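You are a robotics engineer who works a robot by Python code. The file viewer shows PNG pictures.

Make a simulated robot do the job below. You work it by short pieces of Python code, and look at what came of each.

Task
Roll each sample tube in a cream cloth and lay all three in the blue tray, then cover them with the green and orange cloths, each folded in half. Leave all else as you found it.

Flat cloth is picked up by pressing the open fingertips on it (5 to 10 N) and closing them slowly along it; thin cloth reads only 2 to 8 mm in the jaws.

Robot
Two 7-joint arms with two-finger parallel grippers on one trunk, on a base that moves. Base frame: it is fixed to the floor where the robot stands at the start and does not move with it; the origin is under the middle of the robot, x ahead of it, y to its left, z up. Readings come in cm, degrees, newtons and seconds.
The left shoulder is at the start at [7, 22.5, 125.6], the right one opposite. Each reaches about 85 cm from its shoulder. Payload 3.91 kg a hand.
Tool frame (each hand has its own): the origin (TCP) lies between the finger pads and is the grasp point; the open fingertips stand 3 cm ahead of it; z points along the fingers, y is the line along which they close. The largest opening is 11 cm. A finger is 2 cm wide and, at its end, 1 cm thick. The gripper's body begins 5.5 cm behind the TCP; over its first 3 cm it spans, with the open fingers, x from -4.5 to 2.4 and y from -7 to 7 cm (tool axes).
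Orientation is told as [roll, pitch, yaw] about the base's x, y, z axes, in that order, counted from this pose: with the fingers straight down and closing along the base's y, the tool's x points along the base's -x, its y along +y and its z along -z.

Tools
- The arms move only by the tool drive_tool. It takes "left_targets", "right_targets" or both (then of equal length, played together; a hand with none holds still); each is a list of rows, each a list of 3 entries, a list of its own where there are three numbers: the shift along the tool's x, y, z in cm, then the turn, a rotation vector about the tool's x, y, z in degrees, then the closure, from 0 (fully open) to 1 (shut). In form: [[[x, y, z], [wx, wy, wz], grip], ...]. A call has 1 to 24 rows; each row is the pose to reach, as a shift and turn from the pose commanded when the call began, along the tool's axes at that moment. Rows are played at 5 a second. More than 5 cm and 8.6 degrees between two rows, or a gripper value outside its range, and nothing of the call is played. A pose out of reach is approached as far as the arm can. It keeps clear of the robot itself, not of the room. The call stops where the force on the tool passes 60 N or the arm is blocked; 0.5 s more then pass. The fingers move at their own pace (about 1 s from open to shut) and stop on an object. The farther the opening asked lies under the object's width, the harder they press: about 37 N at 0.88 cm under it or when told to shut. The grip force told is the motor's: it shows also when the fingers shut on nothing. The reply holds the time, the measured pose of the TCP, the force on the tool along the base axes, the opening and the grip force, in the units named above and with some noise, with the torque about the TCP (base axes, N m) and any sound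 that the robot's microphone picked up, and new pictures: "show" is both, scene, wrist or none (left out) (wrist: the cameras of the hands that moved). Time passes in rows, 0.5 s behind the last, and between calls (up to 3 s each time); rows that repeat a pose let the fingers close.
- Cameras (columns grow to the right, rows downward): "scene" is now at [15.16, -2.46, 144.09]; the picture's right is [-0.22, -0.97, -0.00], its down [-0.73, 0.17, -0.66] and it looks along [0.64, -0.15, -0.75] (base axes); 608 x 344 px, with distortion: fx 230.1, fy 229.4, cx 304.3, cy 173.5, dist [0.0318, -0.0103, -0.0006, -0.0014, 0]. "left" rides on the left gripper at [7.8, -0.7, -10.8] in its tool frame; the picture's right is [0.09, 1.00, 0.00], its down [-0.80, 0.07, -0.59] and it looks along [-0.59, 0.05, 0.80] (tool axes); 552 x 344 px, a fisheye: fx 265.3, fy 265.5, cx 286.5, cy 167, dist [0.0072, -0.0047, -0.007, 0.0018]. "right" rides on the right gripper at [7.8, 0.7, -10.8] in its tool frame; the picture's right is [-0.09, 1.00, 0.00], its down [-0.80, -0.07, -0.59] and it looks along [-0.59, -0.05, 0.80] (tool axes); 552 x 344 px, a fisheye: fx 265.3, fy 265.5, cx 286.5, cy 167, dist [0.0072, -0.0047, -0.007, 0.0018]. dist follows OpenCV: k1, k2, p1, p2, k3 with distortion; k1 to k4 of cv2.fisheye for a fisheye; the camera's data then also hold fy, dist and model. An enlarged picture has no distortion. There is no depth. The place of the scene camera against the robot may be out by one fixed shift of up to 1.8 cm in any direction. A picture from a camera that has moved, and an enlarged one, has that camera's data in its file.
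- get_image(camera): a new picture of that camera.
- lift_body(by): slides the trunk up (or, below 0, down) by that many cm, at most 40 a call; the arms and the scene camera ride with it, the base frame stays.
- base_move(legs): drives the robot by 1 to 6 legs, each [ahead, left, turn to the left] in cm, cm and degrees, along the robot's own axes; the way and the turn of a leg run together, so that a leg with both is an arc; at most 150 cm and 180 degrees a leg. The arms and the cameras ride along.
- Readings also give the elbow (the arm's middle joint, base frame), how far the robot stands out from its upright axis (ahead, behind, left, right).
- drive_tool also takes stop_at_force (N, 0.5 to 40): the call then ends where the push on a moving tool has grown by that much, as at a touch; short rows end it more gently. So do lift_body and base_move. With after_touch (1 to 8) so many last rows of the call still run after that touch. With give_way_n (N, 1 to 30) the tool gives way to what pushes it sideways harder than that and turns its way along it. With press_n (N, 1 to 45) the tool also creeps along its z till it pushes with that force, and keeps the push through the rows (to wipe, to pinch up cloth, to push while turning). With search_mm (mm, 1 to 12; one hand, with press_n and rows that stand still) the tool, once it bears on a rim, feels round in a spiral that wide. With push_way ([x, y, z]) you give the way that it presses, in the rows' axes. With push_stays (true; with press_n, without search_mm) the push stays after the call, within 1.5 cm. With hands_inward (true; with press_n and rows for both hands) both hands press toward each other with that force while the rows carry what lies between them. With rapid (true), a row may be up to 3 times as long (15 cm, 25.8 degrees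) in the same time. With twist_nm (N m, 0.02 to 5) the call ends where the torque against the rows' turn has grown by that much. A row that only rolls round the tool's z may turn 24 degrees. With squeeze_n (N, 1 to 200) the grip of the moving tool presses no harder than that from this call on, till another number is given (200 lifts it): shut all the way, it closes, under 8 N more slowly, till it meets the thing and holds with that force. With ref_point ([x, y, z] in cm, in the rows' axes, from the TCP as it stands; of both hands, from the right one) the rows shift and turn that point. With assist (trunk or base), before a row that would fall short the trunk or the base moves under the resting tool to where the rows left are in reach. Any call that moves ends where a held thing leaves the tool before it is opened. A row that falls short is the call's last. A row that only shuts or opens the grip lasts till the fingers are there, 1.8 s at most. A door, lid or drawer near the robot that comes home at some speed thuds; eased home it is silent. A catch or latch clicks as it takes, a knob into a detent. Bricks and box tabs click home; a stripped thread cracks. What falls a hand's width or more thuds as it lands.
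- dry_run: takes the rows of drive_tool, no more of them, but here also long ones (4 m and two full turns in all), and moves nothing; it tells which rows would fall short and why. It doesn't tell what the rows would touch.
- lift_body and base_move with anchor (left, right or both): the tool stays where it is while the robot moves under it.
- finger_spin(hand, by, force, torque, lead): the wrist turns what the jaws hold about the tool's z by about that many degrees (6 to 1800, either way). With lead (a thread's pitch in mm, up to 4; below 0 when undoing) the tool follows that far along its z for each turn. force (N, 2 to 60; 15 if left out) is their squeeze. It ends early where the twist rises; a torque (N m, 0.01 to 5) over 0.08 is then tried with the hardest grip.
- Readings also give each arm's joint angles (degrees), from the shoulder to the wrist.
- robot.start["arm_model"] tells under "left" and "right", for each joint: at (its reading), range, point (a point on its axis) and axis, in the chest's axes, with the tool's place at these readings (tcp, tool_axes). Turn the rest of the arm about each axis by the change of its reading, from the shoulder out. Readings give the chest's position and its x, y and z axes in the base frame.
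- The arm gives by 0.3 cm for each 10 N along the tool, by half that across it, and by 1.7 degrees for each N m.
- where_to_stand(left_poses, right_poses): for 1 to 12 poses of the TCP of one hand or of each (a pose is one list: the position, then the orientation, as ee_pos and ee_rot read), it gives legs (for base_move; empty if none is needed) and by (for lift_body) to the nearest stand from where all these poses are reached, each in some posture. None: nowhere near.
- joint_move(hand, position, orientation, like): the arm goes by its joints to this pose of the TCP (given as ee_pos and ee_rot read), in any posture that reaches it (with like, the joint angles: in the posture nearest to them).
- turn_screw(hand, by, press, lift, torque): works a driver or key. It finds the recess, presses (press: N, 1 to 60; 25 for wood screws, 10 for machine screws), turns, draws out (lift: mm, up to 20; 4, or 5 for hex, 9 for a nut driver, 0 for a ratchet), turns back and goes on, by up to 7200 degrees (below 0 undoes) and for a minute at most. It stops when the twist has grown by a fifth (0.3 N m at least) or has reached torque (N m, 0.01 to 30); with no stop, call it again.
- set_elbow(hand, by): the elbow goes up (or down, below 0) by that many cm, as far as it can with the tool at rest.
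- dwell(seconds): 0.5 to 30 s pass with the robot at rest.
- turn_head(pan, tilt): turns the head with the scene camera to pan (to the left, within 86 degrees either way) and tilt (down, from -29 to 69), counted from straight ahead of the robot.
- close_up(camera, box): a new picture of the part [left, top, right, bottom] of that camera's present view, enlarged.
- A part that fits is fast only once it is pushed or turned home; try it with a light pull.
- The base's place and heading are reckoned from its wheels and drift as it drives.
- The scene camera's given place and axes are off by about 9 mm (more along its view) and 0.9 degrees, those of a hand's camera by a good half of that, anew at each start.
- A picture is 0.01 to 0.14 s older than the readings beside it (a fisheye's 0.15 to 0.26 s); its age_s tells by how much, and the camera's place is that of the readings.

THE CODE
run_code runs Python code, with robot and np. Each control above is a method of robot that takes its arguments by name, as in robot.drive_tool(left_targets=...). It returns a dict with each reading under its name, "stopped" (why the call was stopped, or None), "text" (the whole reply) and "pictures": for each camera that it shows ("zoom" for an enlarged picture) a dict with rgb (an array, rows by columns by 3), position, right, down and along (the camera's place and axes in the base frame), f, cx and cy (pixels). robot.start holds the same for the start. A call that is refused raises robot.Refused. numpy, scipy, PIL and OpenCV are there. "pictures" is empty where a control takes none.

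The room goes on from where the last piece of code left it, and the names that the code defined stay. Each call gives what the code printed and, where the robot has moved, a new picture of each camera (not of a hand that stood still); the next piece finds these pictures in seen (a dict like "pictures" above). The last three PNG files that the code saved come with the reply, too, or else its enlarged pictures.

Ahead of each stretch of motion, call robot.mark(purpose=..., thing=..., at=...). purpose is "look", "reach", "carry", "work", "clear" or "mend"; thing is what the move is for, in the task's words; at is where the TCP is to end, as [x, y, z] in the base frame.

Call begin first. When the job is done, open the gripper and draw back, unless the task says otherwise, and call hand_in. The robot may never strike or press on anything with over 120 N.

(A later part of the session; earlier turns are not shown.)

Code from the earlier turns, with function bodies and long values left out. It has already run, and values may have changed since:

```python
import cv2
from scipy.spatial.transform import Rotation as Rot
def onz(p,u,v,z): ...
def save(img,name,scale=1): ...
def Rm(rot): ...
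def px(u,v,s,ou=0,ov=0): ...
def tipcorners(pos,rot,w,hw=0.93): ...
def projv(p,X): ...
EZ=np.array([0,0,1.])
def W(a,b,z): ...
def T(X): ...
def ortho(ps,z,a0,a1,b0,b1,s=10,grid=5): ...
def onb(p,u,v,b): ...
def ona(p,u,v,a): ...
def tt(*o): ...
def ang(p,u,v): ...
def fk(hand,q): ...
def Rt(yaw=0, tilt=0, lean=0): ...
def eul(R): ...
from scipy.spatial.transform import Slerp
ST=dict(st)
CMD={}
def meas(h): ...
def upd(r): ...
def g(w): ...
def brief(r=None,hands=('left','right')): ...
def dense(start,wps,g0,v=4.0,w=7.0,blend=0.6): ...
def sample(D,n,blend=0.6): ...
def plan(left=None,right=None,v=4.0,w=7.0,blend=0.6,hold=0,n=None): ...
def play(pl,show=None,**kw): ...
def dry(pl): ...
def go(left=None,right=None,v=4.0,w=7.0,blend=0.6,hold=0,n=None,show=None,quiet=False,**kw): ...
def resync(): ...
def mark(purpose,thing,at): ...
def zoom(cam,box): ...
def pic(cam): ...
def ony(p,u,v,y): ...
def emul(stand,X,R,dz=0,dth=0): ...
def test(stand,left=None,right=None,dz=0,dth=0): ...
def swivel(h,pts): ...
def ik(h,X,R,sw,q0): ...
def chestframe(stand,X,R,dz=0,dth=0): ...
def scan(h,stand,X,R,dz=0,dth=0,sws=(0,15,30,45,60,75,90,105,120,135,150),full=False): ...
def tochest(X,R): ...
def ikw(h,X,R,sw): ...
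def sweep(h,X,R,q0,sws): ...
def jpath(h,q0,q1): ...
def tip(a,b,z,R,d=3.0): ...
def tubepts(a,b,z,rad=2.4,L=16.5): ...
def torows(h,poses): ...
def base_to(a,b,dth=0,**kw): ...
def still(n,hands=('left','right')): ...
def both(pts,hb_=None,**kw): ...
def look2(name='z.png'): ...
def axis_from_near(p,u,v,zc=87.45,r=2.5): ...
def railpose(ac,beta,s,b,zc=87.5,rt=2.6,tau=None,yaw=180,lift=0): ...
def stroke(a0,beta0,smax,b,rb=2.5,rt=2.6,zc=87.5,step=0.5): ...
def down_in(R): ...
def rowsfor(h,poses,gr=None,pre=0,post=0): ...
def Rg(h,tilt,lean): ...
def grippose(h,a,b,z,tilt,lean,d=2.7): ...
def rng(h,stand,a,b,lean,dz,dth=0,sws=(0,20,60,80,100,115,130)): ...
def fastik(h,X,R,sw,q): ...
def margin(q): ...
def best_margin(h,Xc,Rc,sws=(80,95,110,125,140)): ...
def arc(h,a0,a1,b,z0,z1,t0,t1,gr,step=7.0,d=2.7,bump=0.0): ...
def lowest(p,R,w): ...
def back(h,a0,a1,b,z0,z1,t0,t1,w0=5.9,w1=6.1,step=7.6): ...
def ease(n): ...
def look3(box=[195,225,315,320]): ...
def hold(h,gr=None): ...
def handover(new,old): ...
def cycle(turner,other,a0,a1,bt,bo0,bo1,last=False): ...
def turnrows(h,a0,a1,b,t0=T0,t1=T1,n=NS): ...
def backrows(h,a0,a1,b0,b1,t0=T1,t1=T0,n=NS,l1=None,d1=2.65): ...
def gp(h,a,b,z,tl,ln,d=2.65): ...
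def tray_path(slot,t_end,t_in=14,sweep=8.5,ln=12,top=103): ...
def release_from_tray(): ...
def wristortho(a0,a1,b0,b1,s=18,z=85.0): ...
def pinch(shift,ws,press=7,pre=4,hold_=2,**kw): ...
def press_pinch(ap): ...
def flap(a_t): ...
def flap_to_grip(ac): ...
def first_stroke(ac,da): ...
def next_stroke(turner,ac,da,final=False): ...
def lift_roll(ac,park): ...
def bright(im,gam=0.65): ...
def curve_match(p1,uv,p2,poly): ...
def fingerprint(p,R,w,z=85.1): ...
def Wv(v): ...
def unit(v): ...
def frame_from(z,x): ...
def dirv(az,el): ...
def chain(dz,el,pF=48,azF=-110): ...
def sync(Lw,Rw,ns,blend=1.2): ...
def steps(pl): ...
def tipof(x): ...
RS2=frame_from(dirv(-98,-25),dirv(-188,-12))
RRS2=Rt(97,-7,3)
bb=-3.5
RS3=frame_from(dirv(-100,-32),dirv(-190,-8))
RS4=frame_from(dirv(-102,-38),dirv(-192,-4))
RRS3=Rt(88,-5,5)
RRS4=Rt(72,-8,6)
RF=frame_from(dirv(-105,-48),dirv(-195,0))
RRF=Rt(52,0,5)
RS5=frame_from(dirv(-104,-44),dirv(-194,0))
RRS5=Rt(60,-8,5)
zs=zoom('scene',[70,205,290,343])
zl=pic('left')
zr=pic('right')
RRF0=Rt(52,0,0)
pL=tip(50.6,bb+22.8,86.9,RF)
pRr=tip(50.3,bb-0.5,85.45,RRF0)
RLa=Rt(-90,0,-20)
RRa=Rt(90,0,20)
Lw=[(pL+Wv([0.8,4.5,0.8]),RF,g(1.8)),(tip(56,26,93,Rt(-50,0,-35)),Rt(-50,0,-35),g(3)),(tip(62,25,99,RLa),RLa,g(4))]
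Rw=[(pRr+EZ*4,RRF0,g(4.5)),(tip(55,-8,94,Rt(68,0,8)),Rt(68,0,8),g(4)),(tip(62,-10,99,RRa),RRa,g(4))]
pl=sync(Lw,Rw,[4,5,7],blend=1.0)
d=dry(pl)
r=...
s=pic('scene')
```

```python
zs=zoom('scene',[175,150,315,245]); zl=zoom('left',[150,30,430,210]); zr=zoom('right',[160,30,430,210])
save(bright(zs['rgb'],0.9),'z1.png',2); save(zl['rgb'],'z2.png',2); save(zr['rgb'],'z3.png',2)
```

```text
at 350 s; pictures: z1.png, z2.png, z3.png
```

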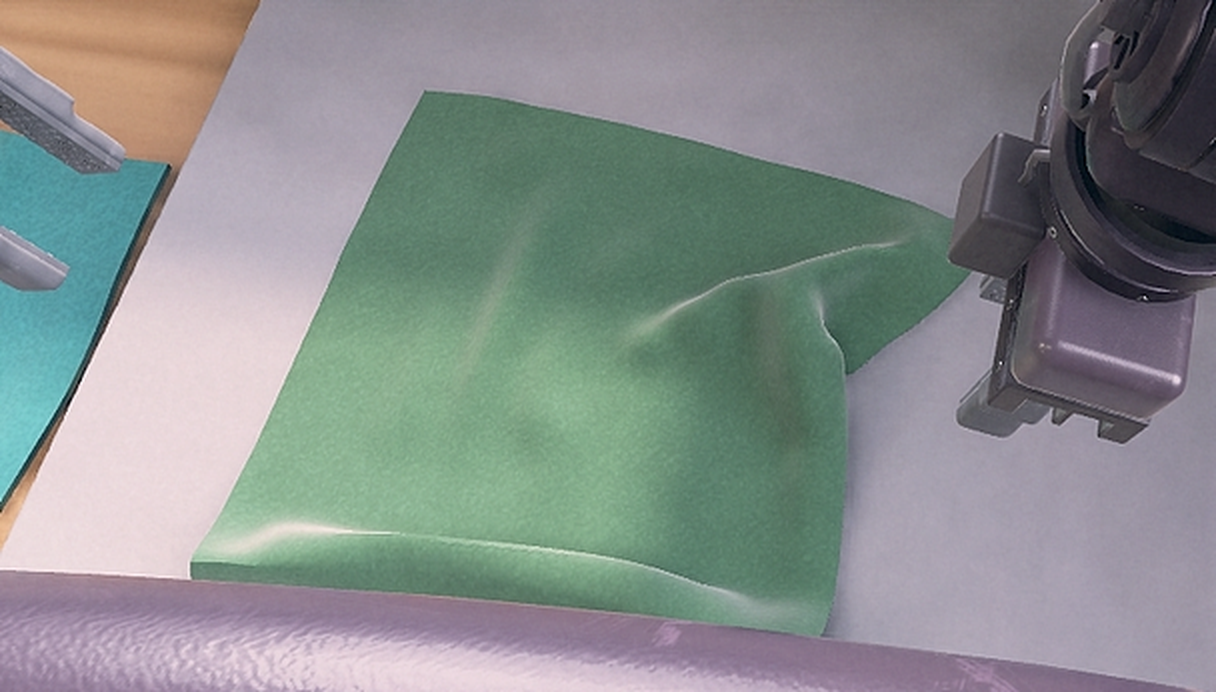

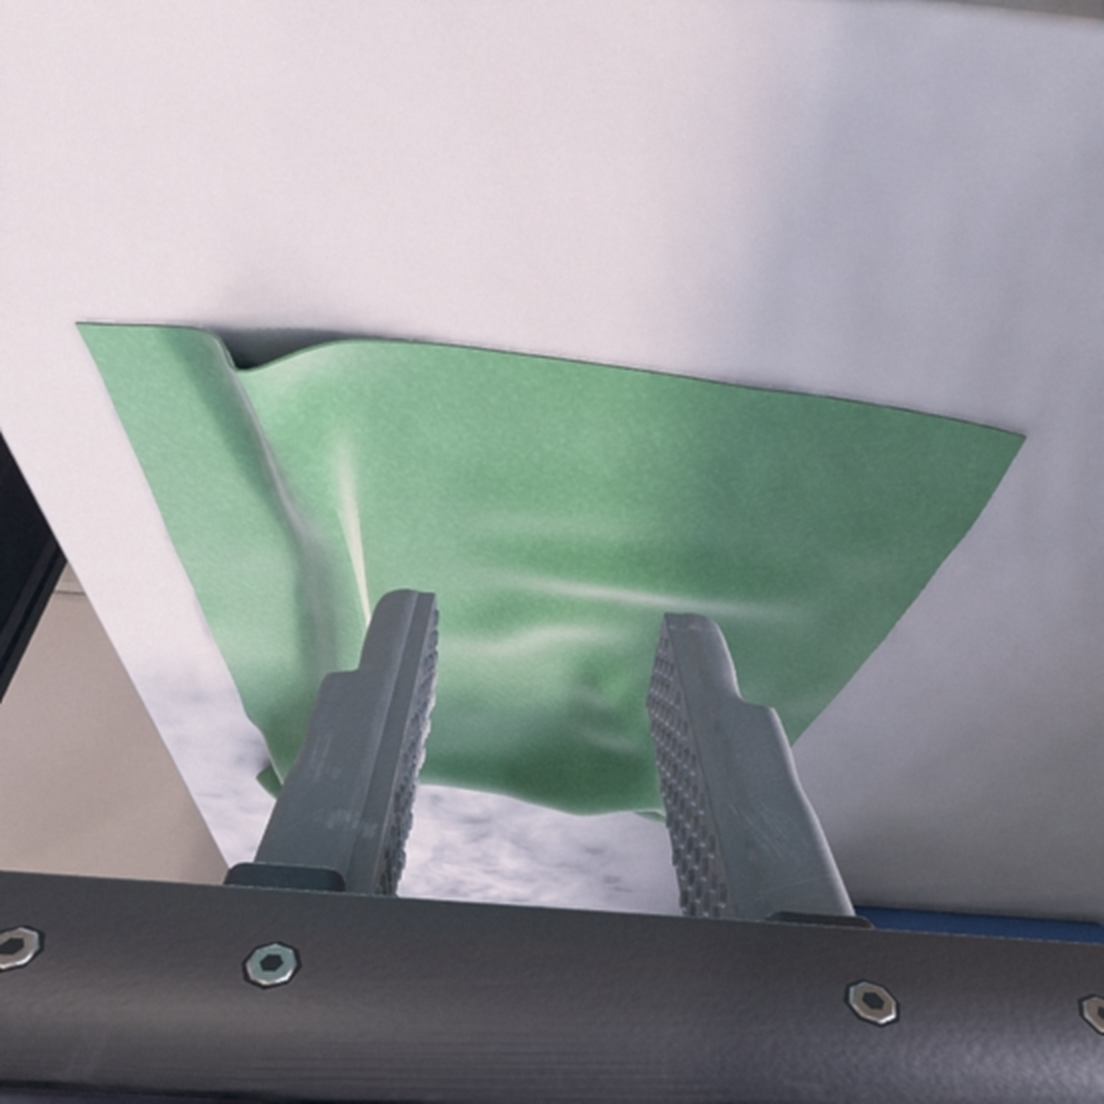

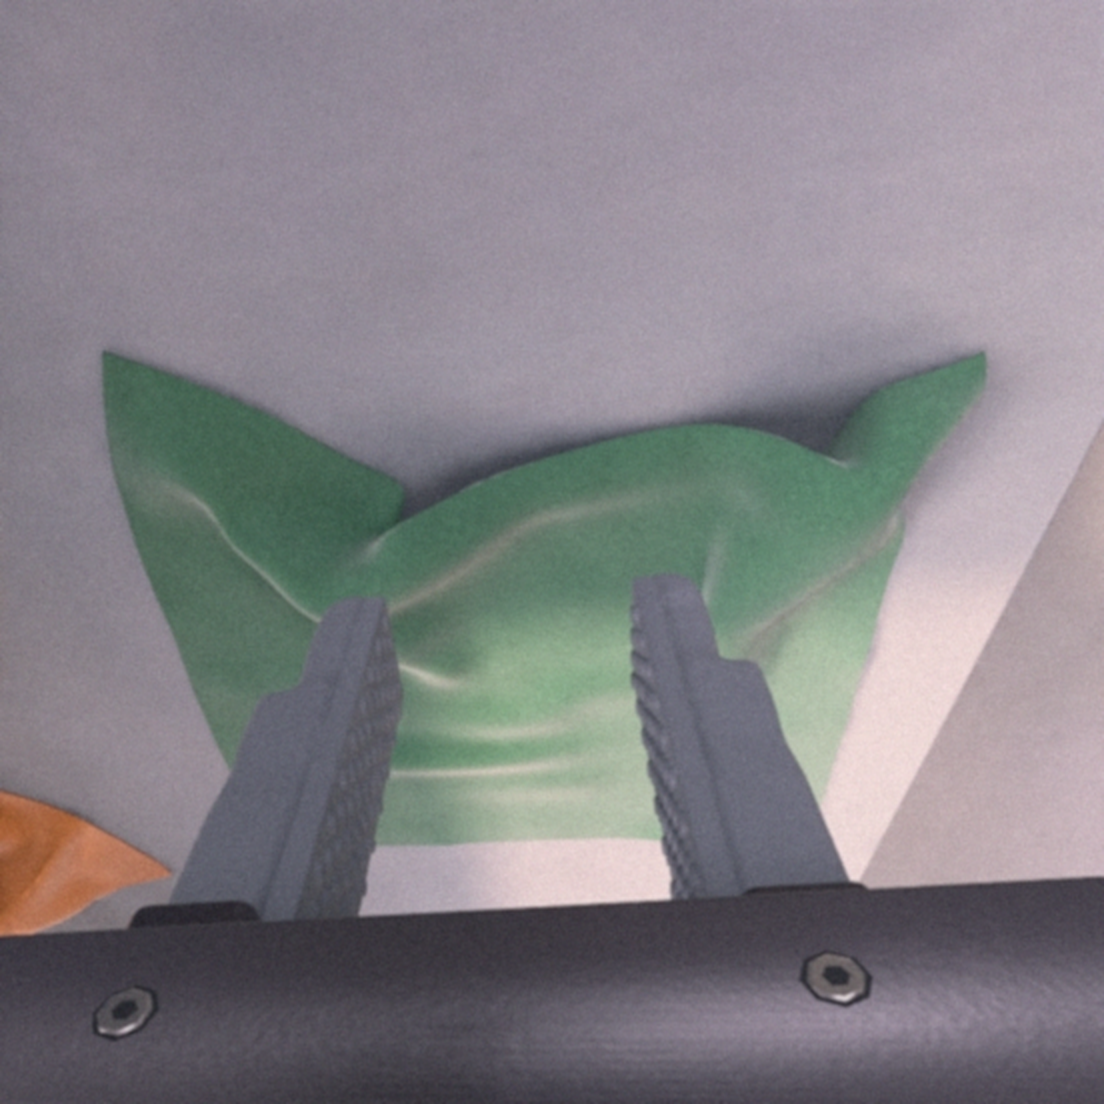

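```python
for nm,p in (('o1',zs),('o2',zl),('o3',zr)):
    save(ortho([p],85.1,44,82,-14,28,s=20),nm+'.png')
```

```text
at 350 s; pictures: o1.png, o2.png, o3.png
```

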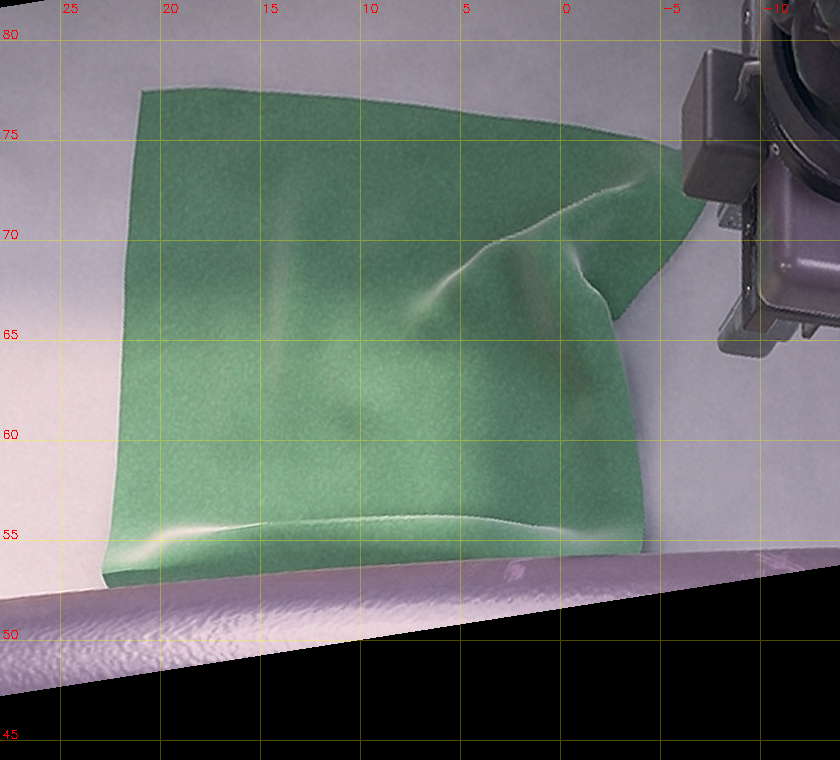

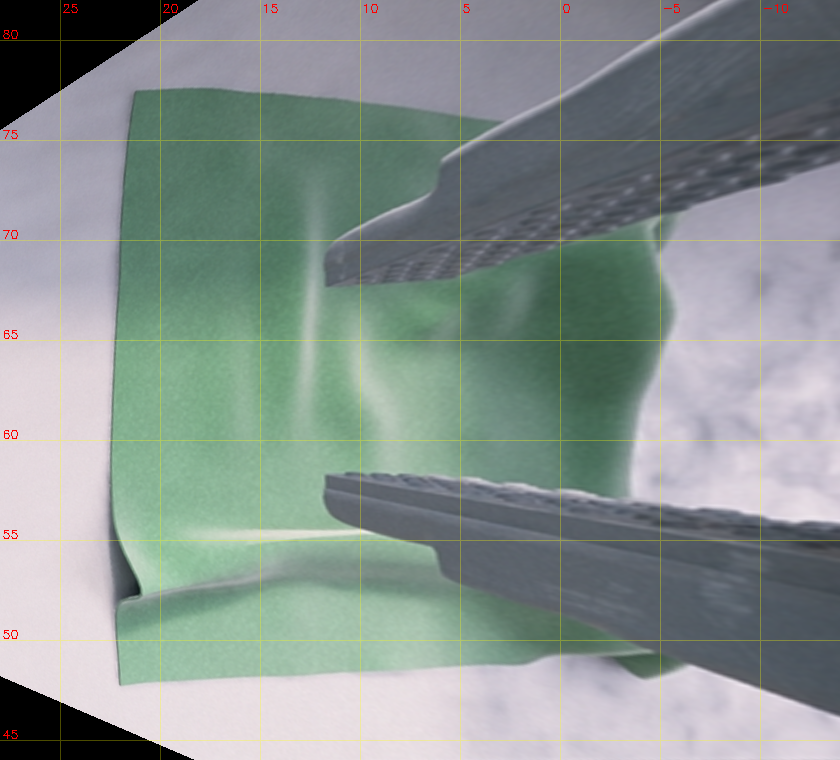

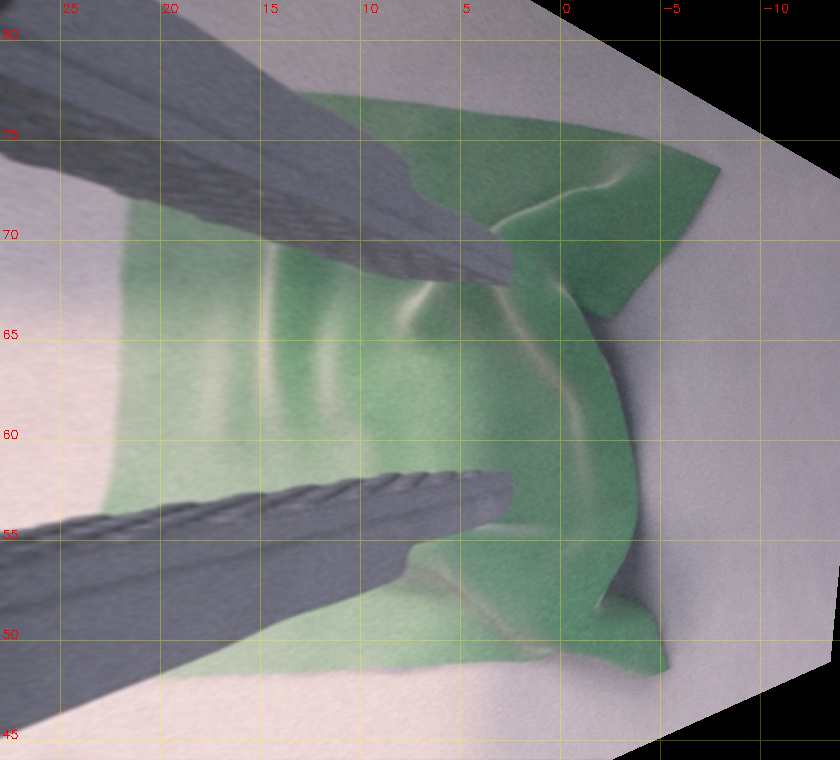

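```python
def cornersT(p,uvs,s=2,z=85.1): return [T(onz(p,*px(u,v,s),z)) for u,v in uvs]
print('left cam Ka,Kd',cornersT(zl,[(76,323),(1026,436)]))
print('right cam Kb,K1',cornersT(zr,[(103,351),(986,351)]))
print('scene Kd',cornersT(zs,[(425,92)]))
print({k:ST[k] for k in ST if 'stands' in k or 'trunk' in k or 'robot' in k})
def subp(h,wp,k=3):
    out=[];prev=CMD[h]
    for p,R,gr in wp:
        sl=Slerp([0,1],Rot.from_matrix([prev[1],R]))
        for f in np.arange(1,k+1)/k: out.append((prev[0]+(p-prev[0])*f,sl(f).as_matrix(),gr))
        prev=(p,R)
    return out
for ti in (0,15):
    RRp=Rt(178,ti,0); RLp=Rt(-2,0,0)
    d=dry({'right':subp('right',[(tip(72,2,95,Rt(140,0,10)),Rt(140,0,10),g(4)),(tip(74.6,6.5,85.2,RRp),RRp,g(4)),(tip(74.6,6.5,100,RRp),RRp,g(4))]),
       'left':subp('left',[(tip(54,14,95,Rt(-40,0,-10)),Rt(-40,0,-10),g(4)),(tip(50.4,7.3,85.2,RLp),RLp,g(4)),(tip(50.4,7.3,100,RLp),RLp,g(4))])})
```

```text
left cam Ka,Kd [array([47.75, 21.99, 85.1 ]), array([77.43, 21.25, 85.1 ])]
right cam Kb,K1 [array([73.55, -8.03, 85.1 ]), array([48.5 , -5.49, 85.1 ])]
scene Kd [array([77.34, 20.83, 85.1 ])]
{'trunk travel left (down, up)': [-87.1, 6.9], 'robot x, y, heading': [23.96, -18.04, -6.7], 'stands out': [42.0, 26.0, 58.0, 38.0]}
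dry(9 rows): right hand would fall short: row 4, 5, 6, 7, 8, 9 (row 4: the arm would meet the robot's body; short by 2.4 cm and 9.0 degrees; no clear posture reaches the last pose from here; it does with the base 7.1 cm ahead and 7.1 to the left; it does with the tool turned by [30.0, -5.0, 0.0] degrees about the base axes; with assist the robot looks for a place from which the rows are in reach)
dry(9 rows): right hand would fall short: row 4, 5, 6, 7, 8, 9 (row 4: the arm would meet the robot's body; short by 2.3 cm and 9.0 degrees; no clear posture reaches the last pose from here; it does with the base 7.1 cm ahead and 7.1 to the left; it does with the tool turned by [14.0, -2.0, 4.0] degrees about the base axes; with assist the robot looks for a place from which the rows are in reach)
at 350 s; pictures: scene
```

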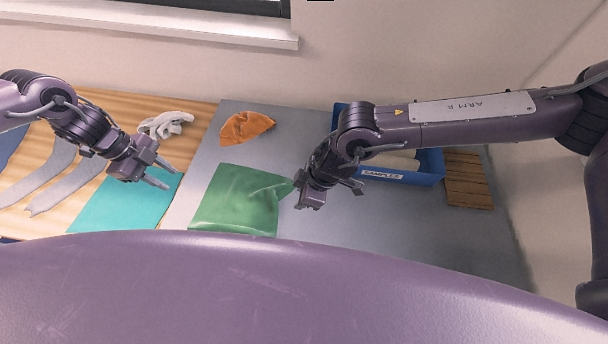

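```python
def test2(stand,dth,left=None,right=None,dz=0,k=3):
    a={}
    for h,l in (('left',left),('right',right)):
        if l: a[h+'_targets']=torows(h,subp(h,[emul(stand,X,R,dz,dth)+(g(4),) for X,R in l],k))
    t=robot.dry_run(**a)['text']; print(stand,dth,dz,t[:230]); return 'every row' in t
P=lambda a,b,z,R:(tip(a,b,z,R),R)
A_R=[P(72,2,95,Rt(140,0,10)),P(74.6,6.5,85.2,Rt(175,0,0)),P(74.6,6.5,100,Rt(175,0,0))]
A_L=[P(54,14,95,Rt(-40,0,-10)),P(50.4,7.3,85.2,Rt(0,0,0)),P(50.4,7.3,100,Rt(0,0,0))]
B_L=[P(70,14,95,Rt(-140,0,-10)),P(74.6,6.5,85.2,Rt(-185,0,0)),P(74.6,6.5,100,Rt(-185,0,0))]
B_R=[P(54,0,95,Rt(40,0,10)),P(50.4,7.3,85.2,Rt(0,0,0)),P(50.4,7.3,100,Rt(0,0,0))]
print('B'); test2((25.9,-15.1),0,B_L,B_R); test2((25.9,-5),0,B_L,B_R)
print('A')
for st,dt in (((25.9,-15.1),15),((25.9,-15.1),25),((25.9,-15.1),35),((25.9,-3),0),((25.9,3),0),((28,-10),20)):
    test2(st,dt,A_L,A_R)
```

```text
B
(25.9, -15.1) 0 0 right hand would fall short: row 5, 6, 7, 8, 9 (row 5: the arm would meet the robot's body; short by 2.4 cm and 8.0 degrees; no clear posture reaches the last pose from here; it does with the base -14.1 cm ahead and 14.1 to the le
(25.9, -5) 0 0 right hand would fall short: row 7, 8, 9 (row 7: joint 5, 7 at its end (1 is at the shoulder); short by 4.6 cm and 0.0 degrees; another posture of the arm reaches the last pose; with assist the robot looks for a place from which t
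A
(25.9, -15.1) 15 0 right hand would fall short: row 6 (row 6: the arm would meet the robot's body; short by 1.5 cm and 5.0 degrees; another posture of the arm reaches the last pose; with assist the robot looks for a place from which the rows are in 
(25.9, -15.1) 25 0 every row is in reach
(25.9, -15.1) 35 0 every row is in reach
(25.9, -3) 0 0 left hand would fall short: row 8, 9 (row 8: joint 5, 7 at its end (1 is at the shoulder); short by 4.5 cm and 0.0 degrees; the last pose is in reach with the trunk moved by 5.0 cm; with assist the robot looks for a place from whi
(25.9, 3) 0 0 left hand would fall short: row 7, 8, 9 (row 7: joint 5, 7 at its end (1 is at the shoulder); short by 3.0 cm and 0.0 degrees; the last pose is in reach with the trunk moved by 5.0 cm; with assist the robot looks for a place from 
(28, -10) 20 0 every row is in reach
at 350 s; pictures: scene
```

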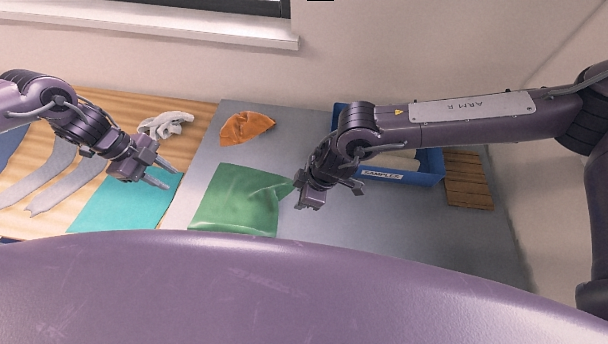

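```python
mark('reach','green cloth',tip(74.6,6.5,85.2,Rt(175,0,0)))
r=base_to(25.9,-15.1,28,anchor='left')
zs=zoom('scene',[225,140,385,250]); zl=zoom('left',[150,30,430,210]); zr=pic('right')
save(ortho([zs],85.1,44,82,-14,28,s=20),'o1.png'); save(ortho([zl],85.1,44,82,-14,28,s=20),'o2.png')
print('left cam Ka,Kd',cornersT(zl,[(76,323),(1026,436)]))
```

```text
t 354.8 stopped: None
  left T [ 61.47  26.63 101.71] rot [-0.1, -20.4, -96.2] F [-1.   2.5  0. ] w 4.0 gf 0.1 elb [ 33.38  35.1  136.2 ] q [88.0, 40.8, -107.1, 79.0, -67.6, 21.8, 11.4]
  right T [ 55.56   5.7  101.6 ] rot [-0.1, -19.8, 111.7] F [-1.44  0.23 -1.3 ] w 3.92 gf 0.1 elb [ 72.31 -26.12 136.5 ] q [89.1, 21.4, -111.1, 111.8, -50.2, -8.2, 86.2]
base [ 25.76 -15.6    0.  ] 28.8
left cam Ka,Kd [array([47.25, 22.22, 85.1 ]), array([76.94, 21.81, 85.1 ])]
at 355 s; pictures: scene, right, left, o1.png, o2.png
```

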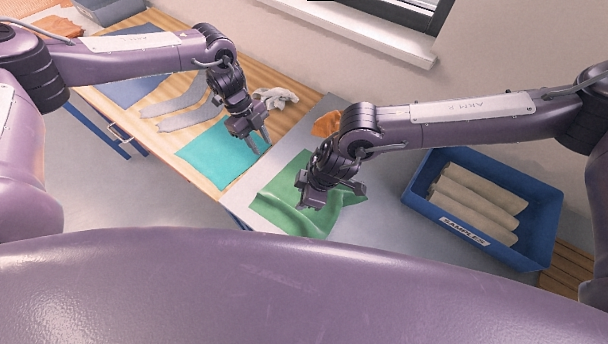

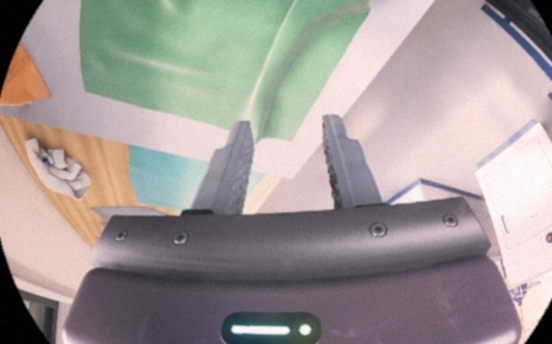

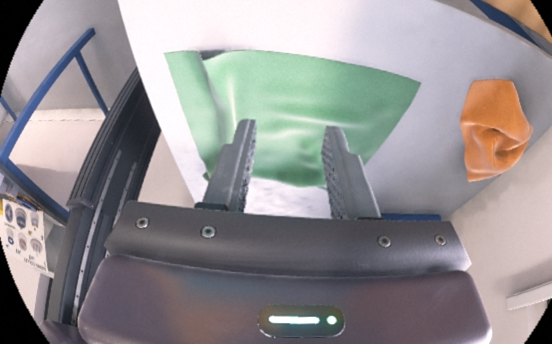

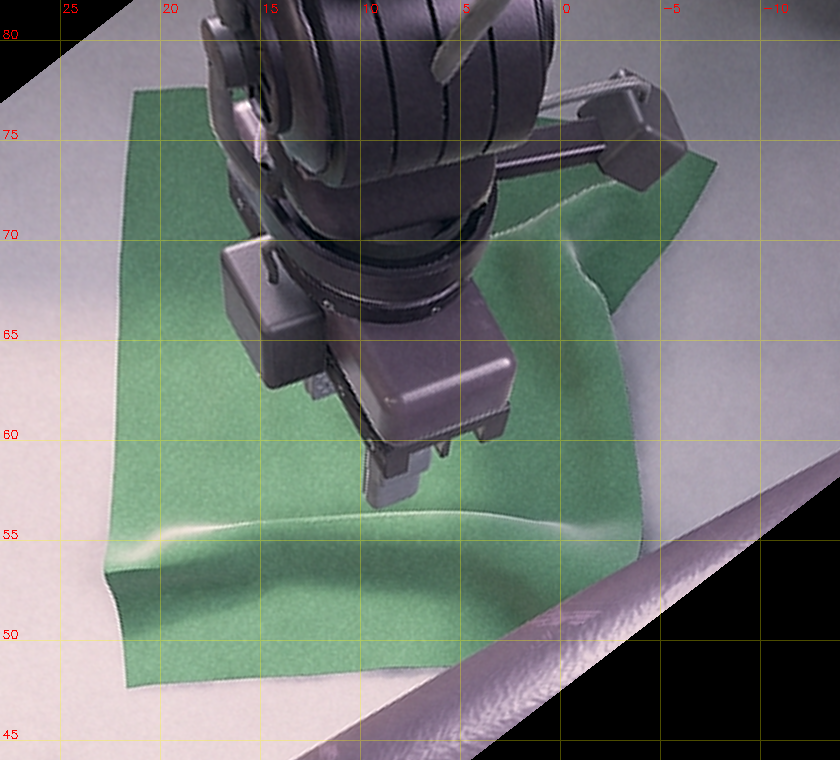

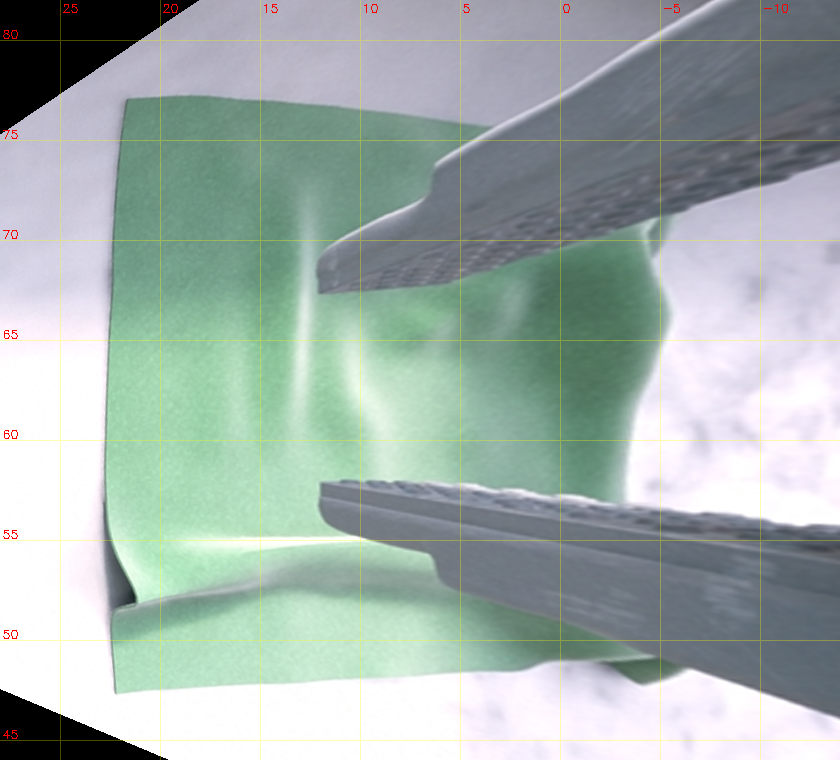

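```python
RRp=Rt(173,0,0); RLp=Rt(2,0,0)
Rw=[(tip(68,6,95,Rt(145,0,8)),Rt(145,0,8),g(4)),(tip(74.7,6.7,90.5,RRp),RRp,g(4))]
Lw=[(tip(53.5,18,96,Rt(-45,0,-10)),Rt(-45,0,-10),g(4)),(tip(50.0,7.3,90.5,RLp),RLp,g(4))]
pl=sync(Lw,Rw,[7,7]); steps(pl); d=dry(pl)
if 'every row' in d['text']:
    r=play(pl); brief(r)
zl=pic('left'); zr=pic('right'); zs=zoom('scene',[225,140,385,250])
def ov(p,z,a0,a1,b0,b1,s,pts):
    im=ortho([p],z,a0,a1,b0,b1,s=s)
    for X in pts:
        t=T(X); cv2.circle(im,(int((b1-t[1])*s),int((a1-t[0])*s)),2,(255,0,0),-1)
    return im
fp=fingerprint(*CMD['left'],4)+fingerprint(*CMD['right'],4)
save(ov(zl,85.1,44,60,-10,26,25,fp),'o1.png'); save(ov(zr,85.1,66,82,-11,25,25,fp),'o2.png'); save(ov(zs,85.1,44,82,-14,28,20,fp),'o3.png')
```

```text
left max step 1.83 cm 6.8 deg 16
right max step 1.83 cm 4.3 deg 16
dry(16 rows): every row is in reach
t 359.0 stopped: None
  left T [50.11  7.31 93.46] rot [0.0, 0.0, -4.7] F [ 1.06 -0.48  2.1 ] w 4.0 gf 0.1 elb [ 36.73  31.47 127.8 ] q [69.7, 30.2, -104.8, 112.1, -73.0, -25.8, 143.7]
  right T [74.75  6.7  93.5 ] rot [0.0, 0.1, 166.0] F [ 0.07 -0.6  -1.2 ] w 3.92 gf 0.1 elb [ 69.25 -17.42 135.7 ] q [88.7, 3.3, -127.5, 65.7, -54.4, 13.0, 13.1]
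  > left joints allow a turn about the tool's z of: [330.0, -30.0]
  > right joints allow a turn about the tool's z of: [190.0, -200.0]
at 359 s; pictures: scene, right, left, o1.png, o2.png, o3.png
```

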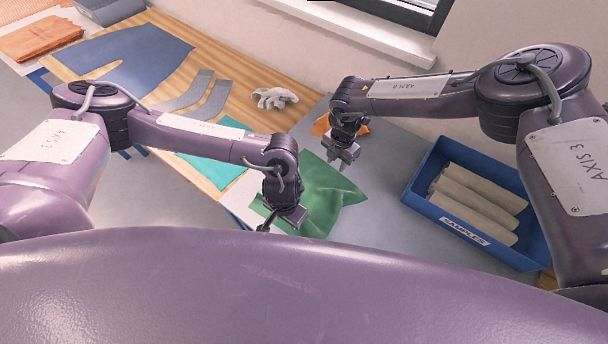

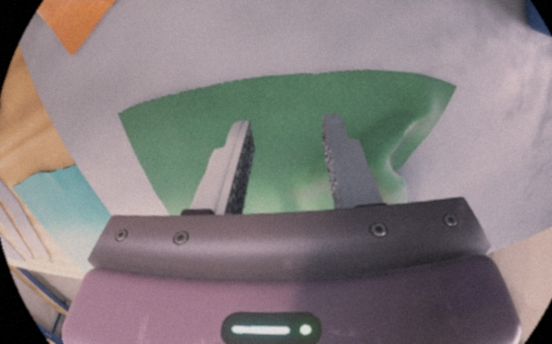

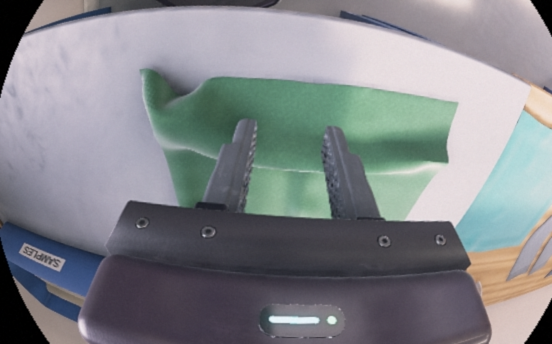

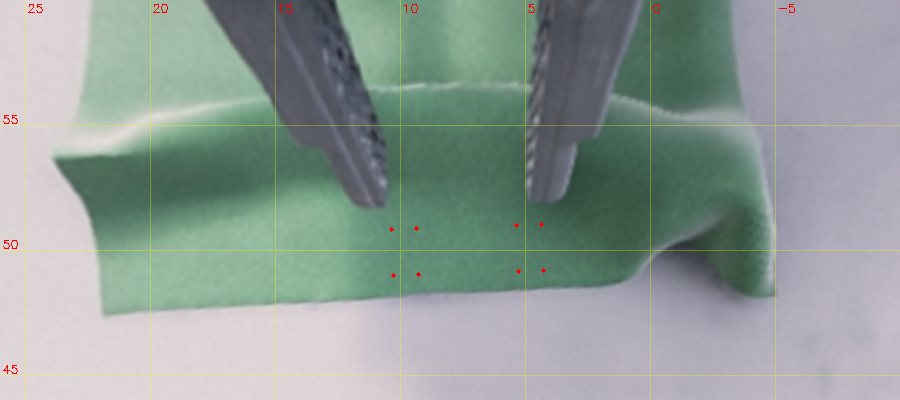

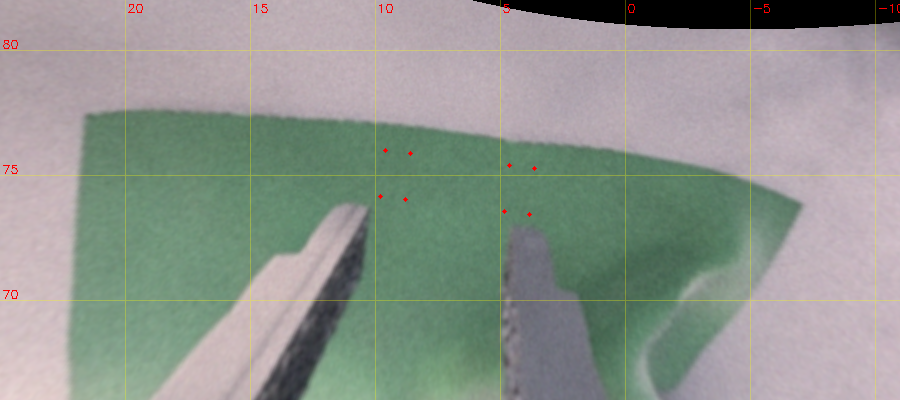

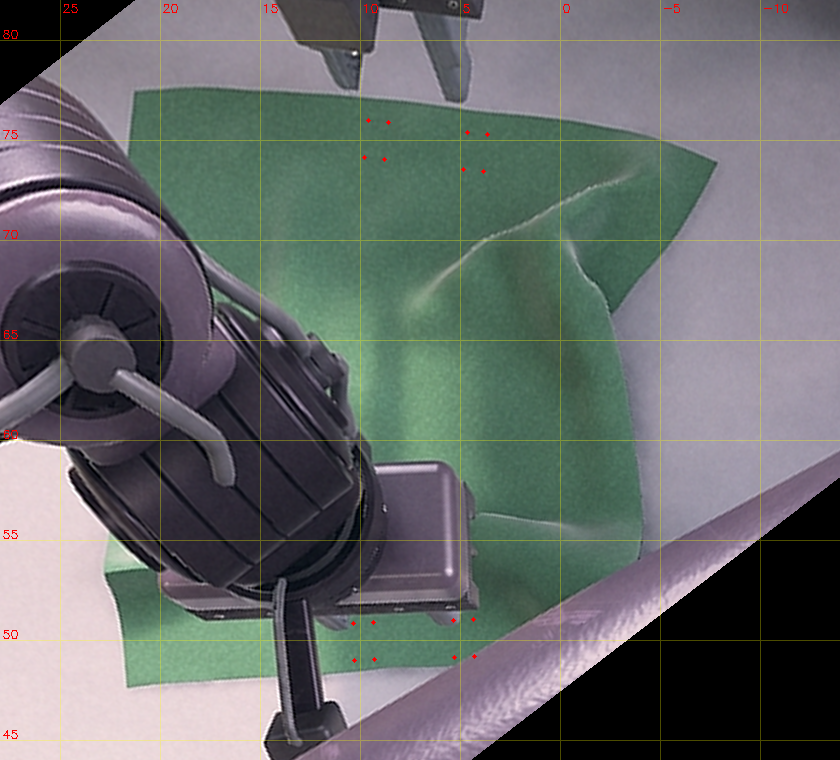

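```python
pl=sync([(W(50.1,7.05,88.45),RLp,g(4))],[(W(74.8,6.75,88.3),RRp,g(4))],[3]); r=play(pl); brief(r)
r=pinch({'left':[0,0,0],'right':[0,0,0]},[3.2,2.4,1.6,0.8,0],press=7,pre=4,hold_=3)
zl=pic('left'); zr=pic('right'); zs=zoom('scene',[225,140,385,250])
save(zl['rgb'],'z1.png',1.5); save(bright(zr['rgb']),'z2.png',1.5); save(zs['rgb'],'z3.png',1.5)
```

```text
t 361.0 stopped: None
  left T [50.15  7.08 88.45] rot [0.0, 0.0, -4.7] F [ 0.44 -0.35  1.3 ] w 4.0 gf 0.2 elb [ 36.55  30.44 125.4 ] q [64.6, 28.3, -107.7, 104.4, -65.8, -29.1, 136.8]
  right T [74.84  6.78 88.38] rot [0.0, 0.2, 166.0] F [ 1.12 -0.07 -0.6 ] w 3.92 gf 0.0 elb [ 67.93 -16.47 131.3 ] q [80.0, 0.4, -126.9, 55.3, -53.3, 10.9, 7.8]
  > left joints allow a turn about the tool's z of: [330.0, -40.0]
  > right joints allow a turn about the tool's z of: [290.0, -190.0]
t 365.0 stopped: None
  left T [50.11  7.05 88.16] rot [-0.2, 0.0, -4.9] F [ 0.32 -0.16  6.3 ] w 0.22 gf 29.5 elb [ 36.45  30.43 125.2 ] q [64.2, 28.4, -107.7, 103.9, -65.1, -29.0, 135.8]
  right T [74.89  6.89 87.99] rot [-0.2, 0.3, 166.4] F [-1.98 -1.14  8.7 ] w 0.26 gf 23.5 elb [ 67.69 -16.2  130.9 ] q [79.3, -0.2, -127.2, 53.7, -52.8, 11.2, 6.9]
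  > left joints allow a turn about the tool's z of: [330.0, -40.0]
  > right joints allow a turn about the tool's z of: [290.0, -190.0]
at 365 s; pictures: scene, right, left, z1.png, z2.png, z3.png
```

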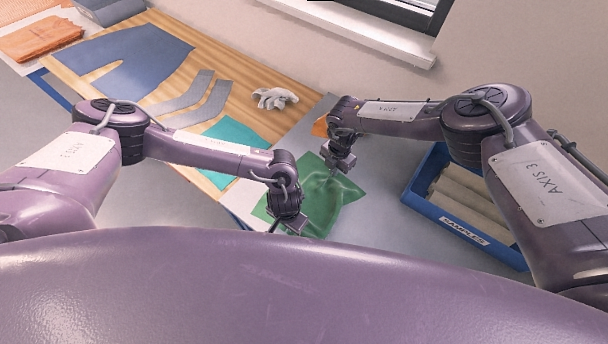

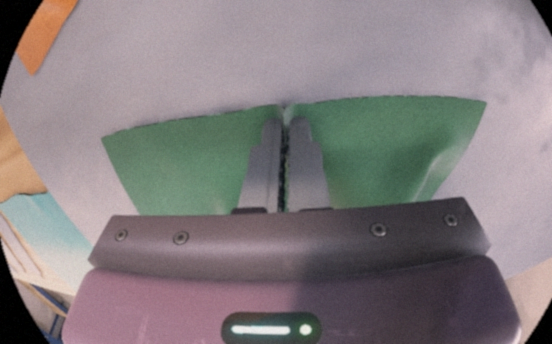

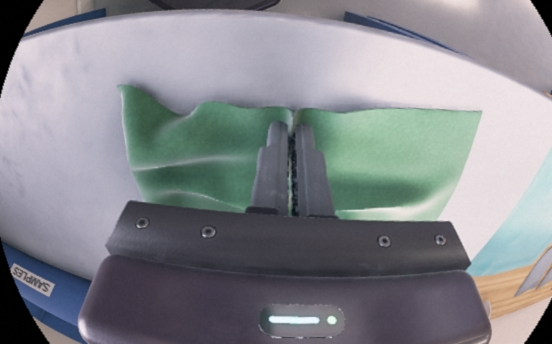

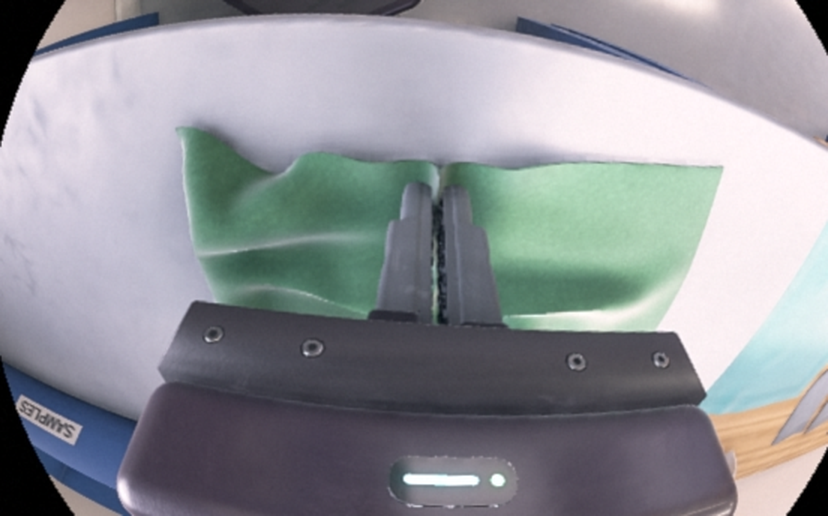

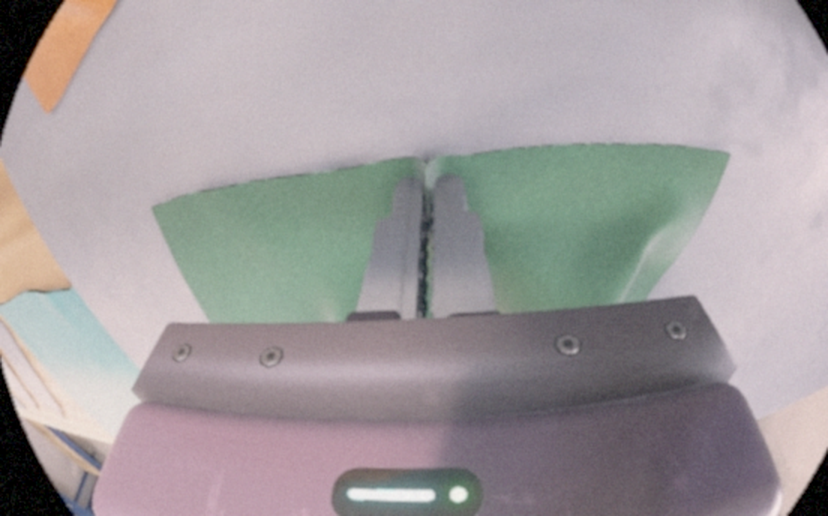

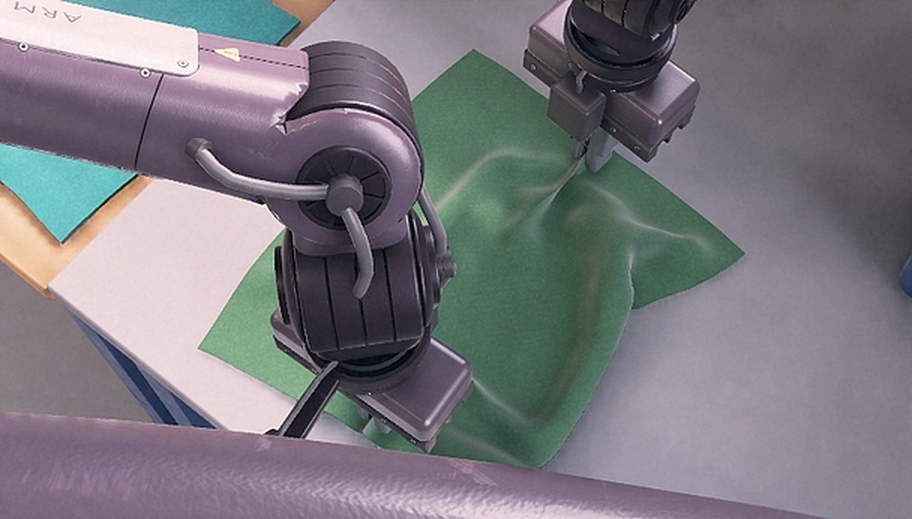

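```python
def drapeposes(bc=-34,hw=12.95):
    seq=[(78,109.5,10),(92,109.5,25),(101,107,35),(101,102,35),(94,96,35),(88,91.5,35),(84,92,25),(80,100,25)]
    return [P(a,bc+hw,z,Rt(-90,t,0)) for a,z,t in seq],[P(a,bc-hw,z,Rt(90,t,0)) for a,z,t in seq]
DL,DR=drapeposes()
for st,dt,dzz in (((33,-16),-12,0),((33,-16),-20,0),((35,-16),-15,0),((35,-19),-12,0),((33,-16),-12,-8),((30,-16),-15,-8)):
    test2(st,dt,DL,DR,dz=dzz)
```

```text
(33, -16) -12 0 every row is in reach
(33, -16) -20 0 every row is in reach
(35, -16) -15 0 every row is in reach
(35, -19) -12 0 every row is in reach
(33, -16) -12 -8 every row is in reach
(30, -16) -15 -8 every row is in reach
at 365 s; pictures: scene
```

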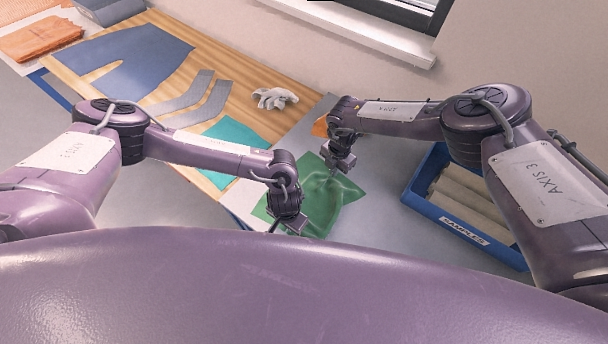

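```python
for st,dt in (((25.8,-15.6),-15),((29,-16),-15)): test2(st,dt,DL,DR)
def pair(ca,cb,z,phi,hw,tilt=0,dyl=0,dyr=0):
    """fingertip poses of both hands on a fold line; phi: azimuth from the left to the right hand; tilt about that line"""
    e=np.array([np.cos(np.radians(phi)),np.sin(np.radians(phi))]); Y=Rot.from_euler('z',phi+90,degrees=True).as_matrix()
    RL_=Y@Rt(-90+dyl,tilt,0); RR_=Y@Rt(90+dyr,tilt,0)
    return (tip(ca-hw*e[0],cb-hw*e[1],z,RL_),RL_,1),(tip(ca+hw*e[0],cb+hw*e[1],z,RR_),RR_,1)
wp=[pair(63,6.9,90,-2,12.7,0,1,-4),pair(66,5,100,-16,12.9,0),pair(71.6,0.2,109.5,-49.2,12.95,8)]
pl=sync([w[0] for w in wp],[w[1] for w in wp],[4,6,8]); steps(pl); d=dry(pl)
print([round(float(np.linalg.norm(tipof(a)-tipof(b))),1) for a,b in zip(pl['left'],pl['right'])])
if 'every row' in d['text']:
    mark('carry','green cloth',tip(88,-47,91.5,Rt(90,35,0))); r=play(pl); brief(r)
zl=pic('left'); zr=pic('right'); zs=zoom('scene',[250,110,430,240])
save(zl['rgb'],'z1.png',1.5); save(bright(zr['rgb']),'z2.png',1.5); save(zs['rgb'],'z3.png',2)
```

```text
(25.8, -15.6) -15 0 every row is in reach
(29, -16) -15 0 every row is in reach
left max step 1.74 cm 4.2 deg 20
right max step 1.89 cm 4.2 deg 20
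dry(20 rows): every row is in reach
[24.9, 25.0, 25.1, 25.2, 25.3, 25.3, 25.4, 25.4, 25.5, 25.5, 25.5, 25.3, 25.0, 24.8, 24.8, 24.8, 25.1, 25.4, 25.7, 25.9]
t 370.2 stopped: None
  left T [ 62.86   9.57 112.3 ] rot [8.1, 0.2, -55.9] F [-0.37  0.56 -0.7 ] w 0.22 gf 29.4 elb [ 41.59  27.01 148.4 ] q [113.0, 17.4, -113.5, 108.4, -69.5, 7.7, 101.4]
  right T [ 79.81  -9.96 112.04] rot [-7.5, 0.0, 123.8] F [-0.27 -0.23 -0.3 ] w 0.26 gf 23.9 elb [ 71.03 -39.97 143.9 ] q [108.7, 47.2, -112.8, 105.9, -72.7, 4.1, 45.9]
  > left joints allow a turn about the tool's z of: [290.0, -70.0]
  > right joints allow a turn about the tool's z of: [130.0, -220.0]
at 371 s; pictures: scene, right, left, z1.png, z2.png, z3.png
```

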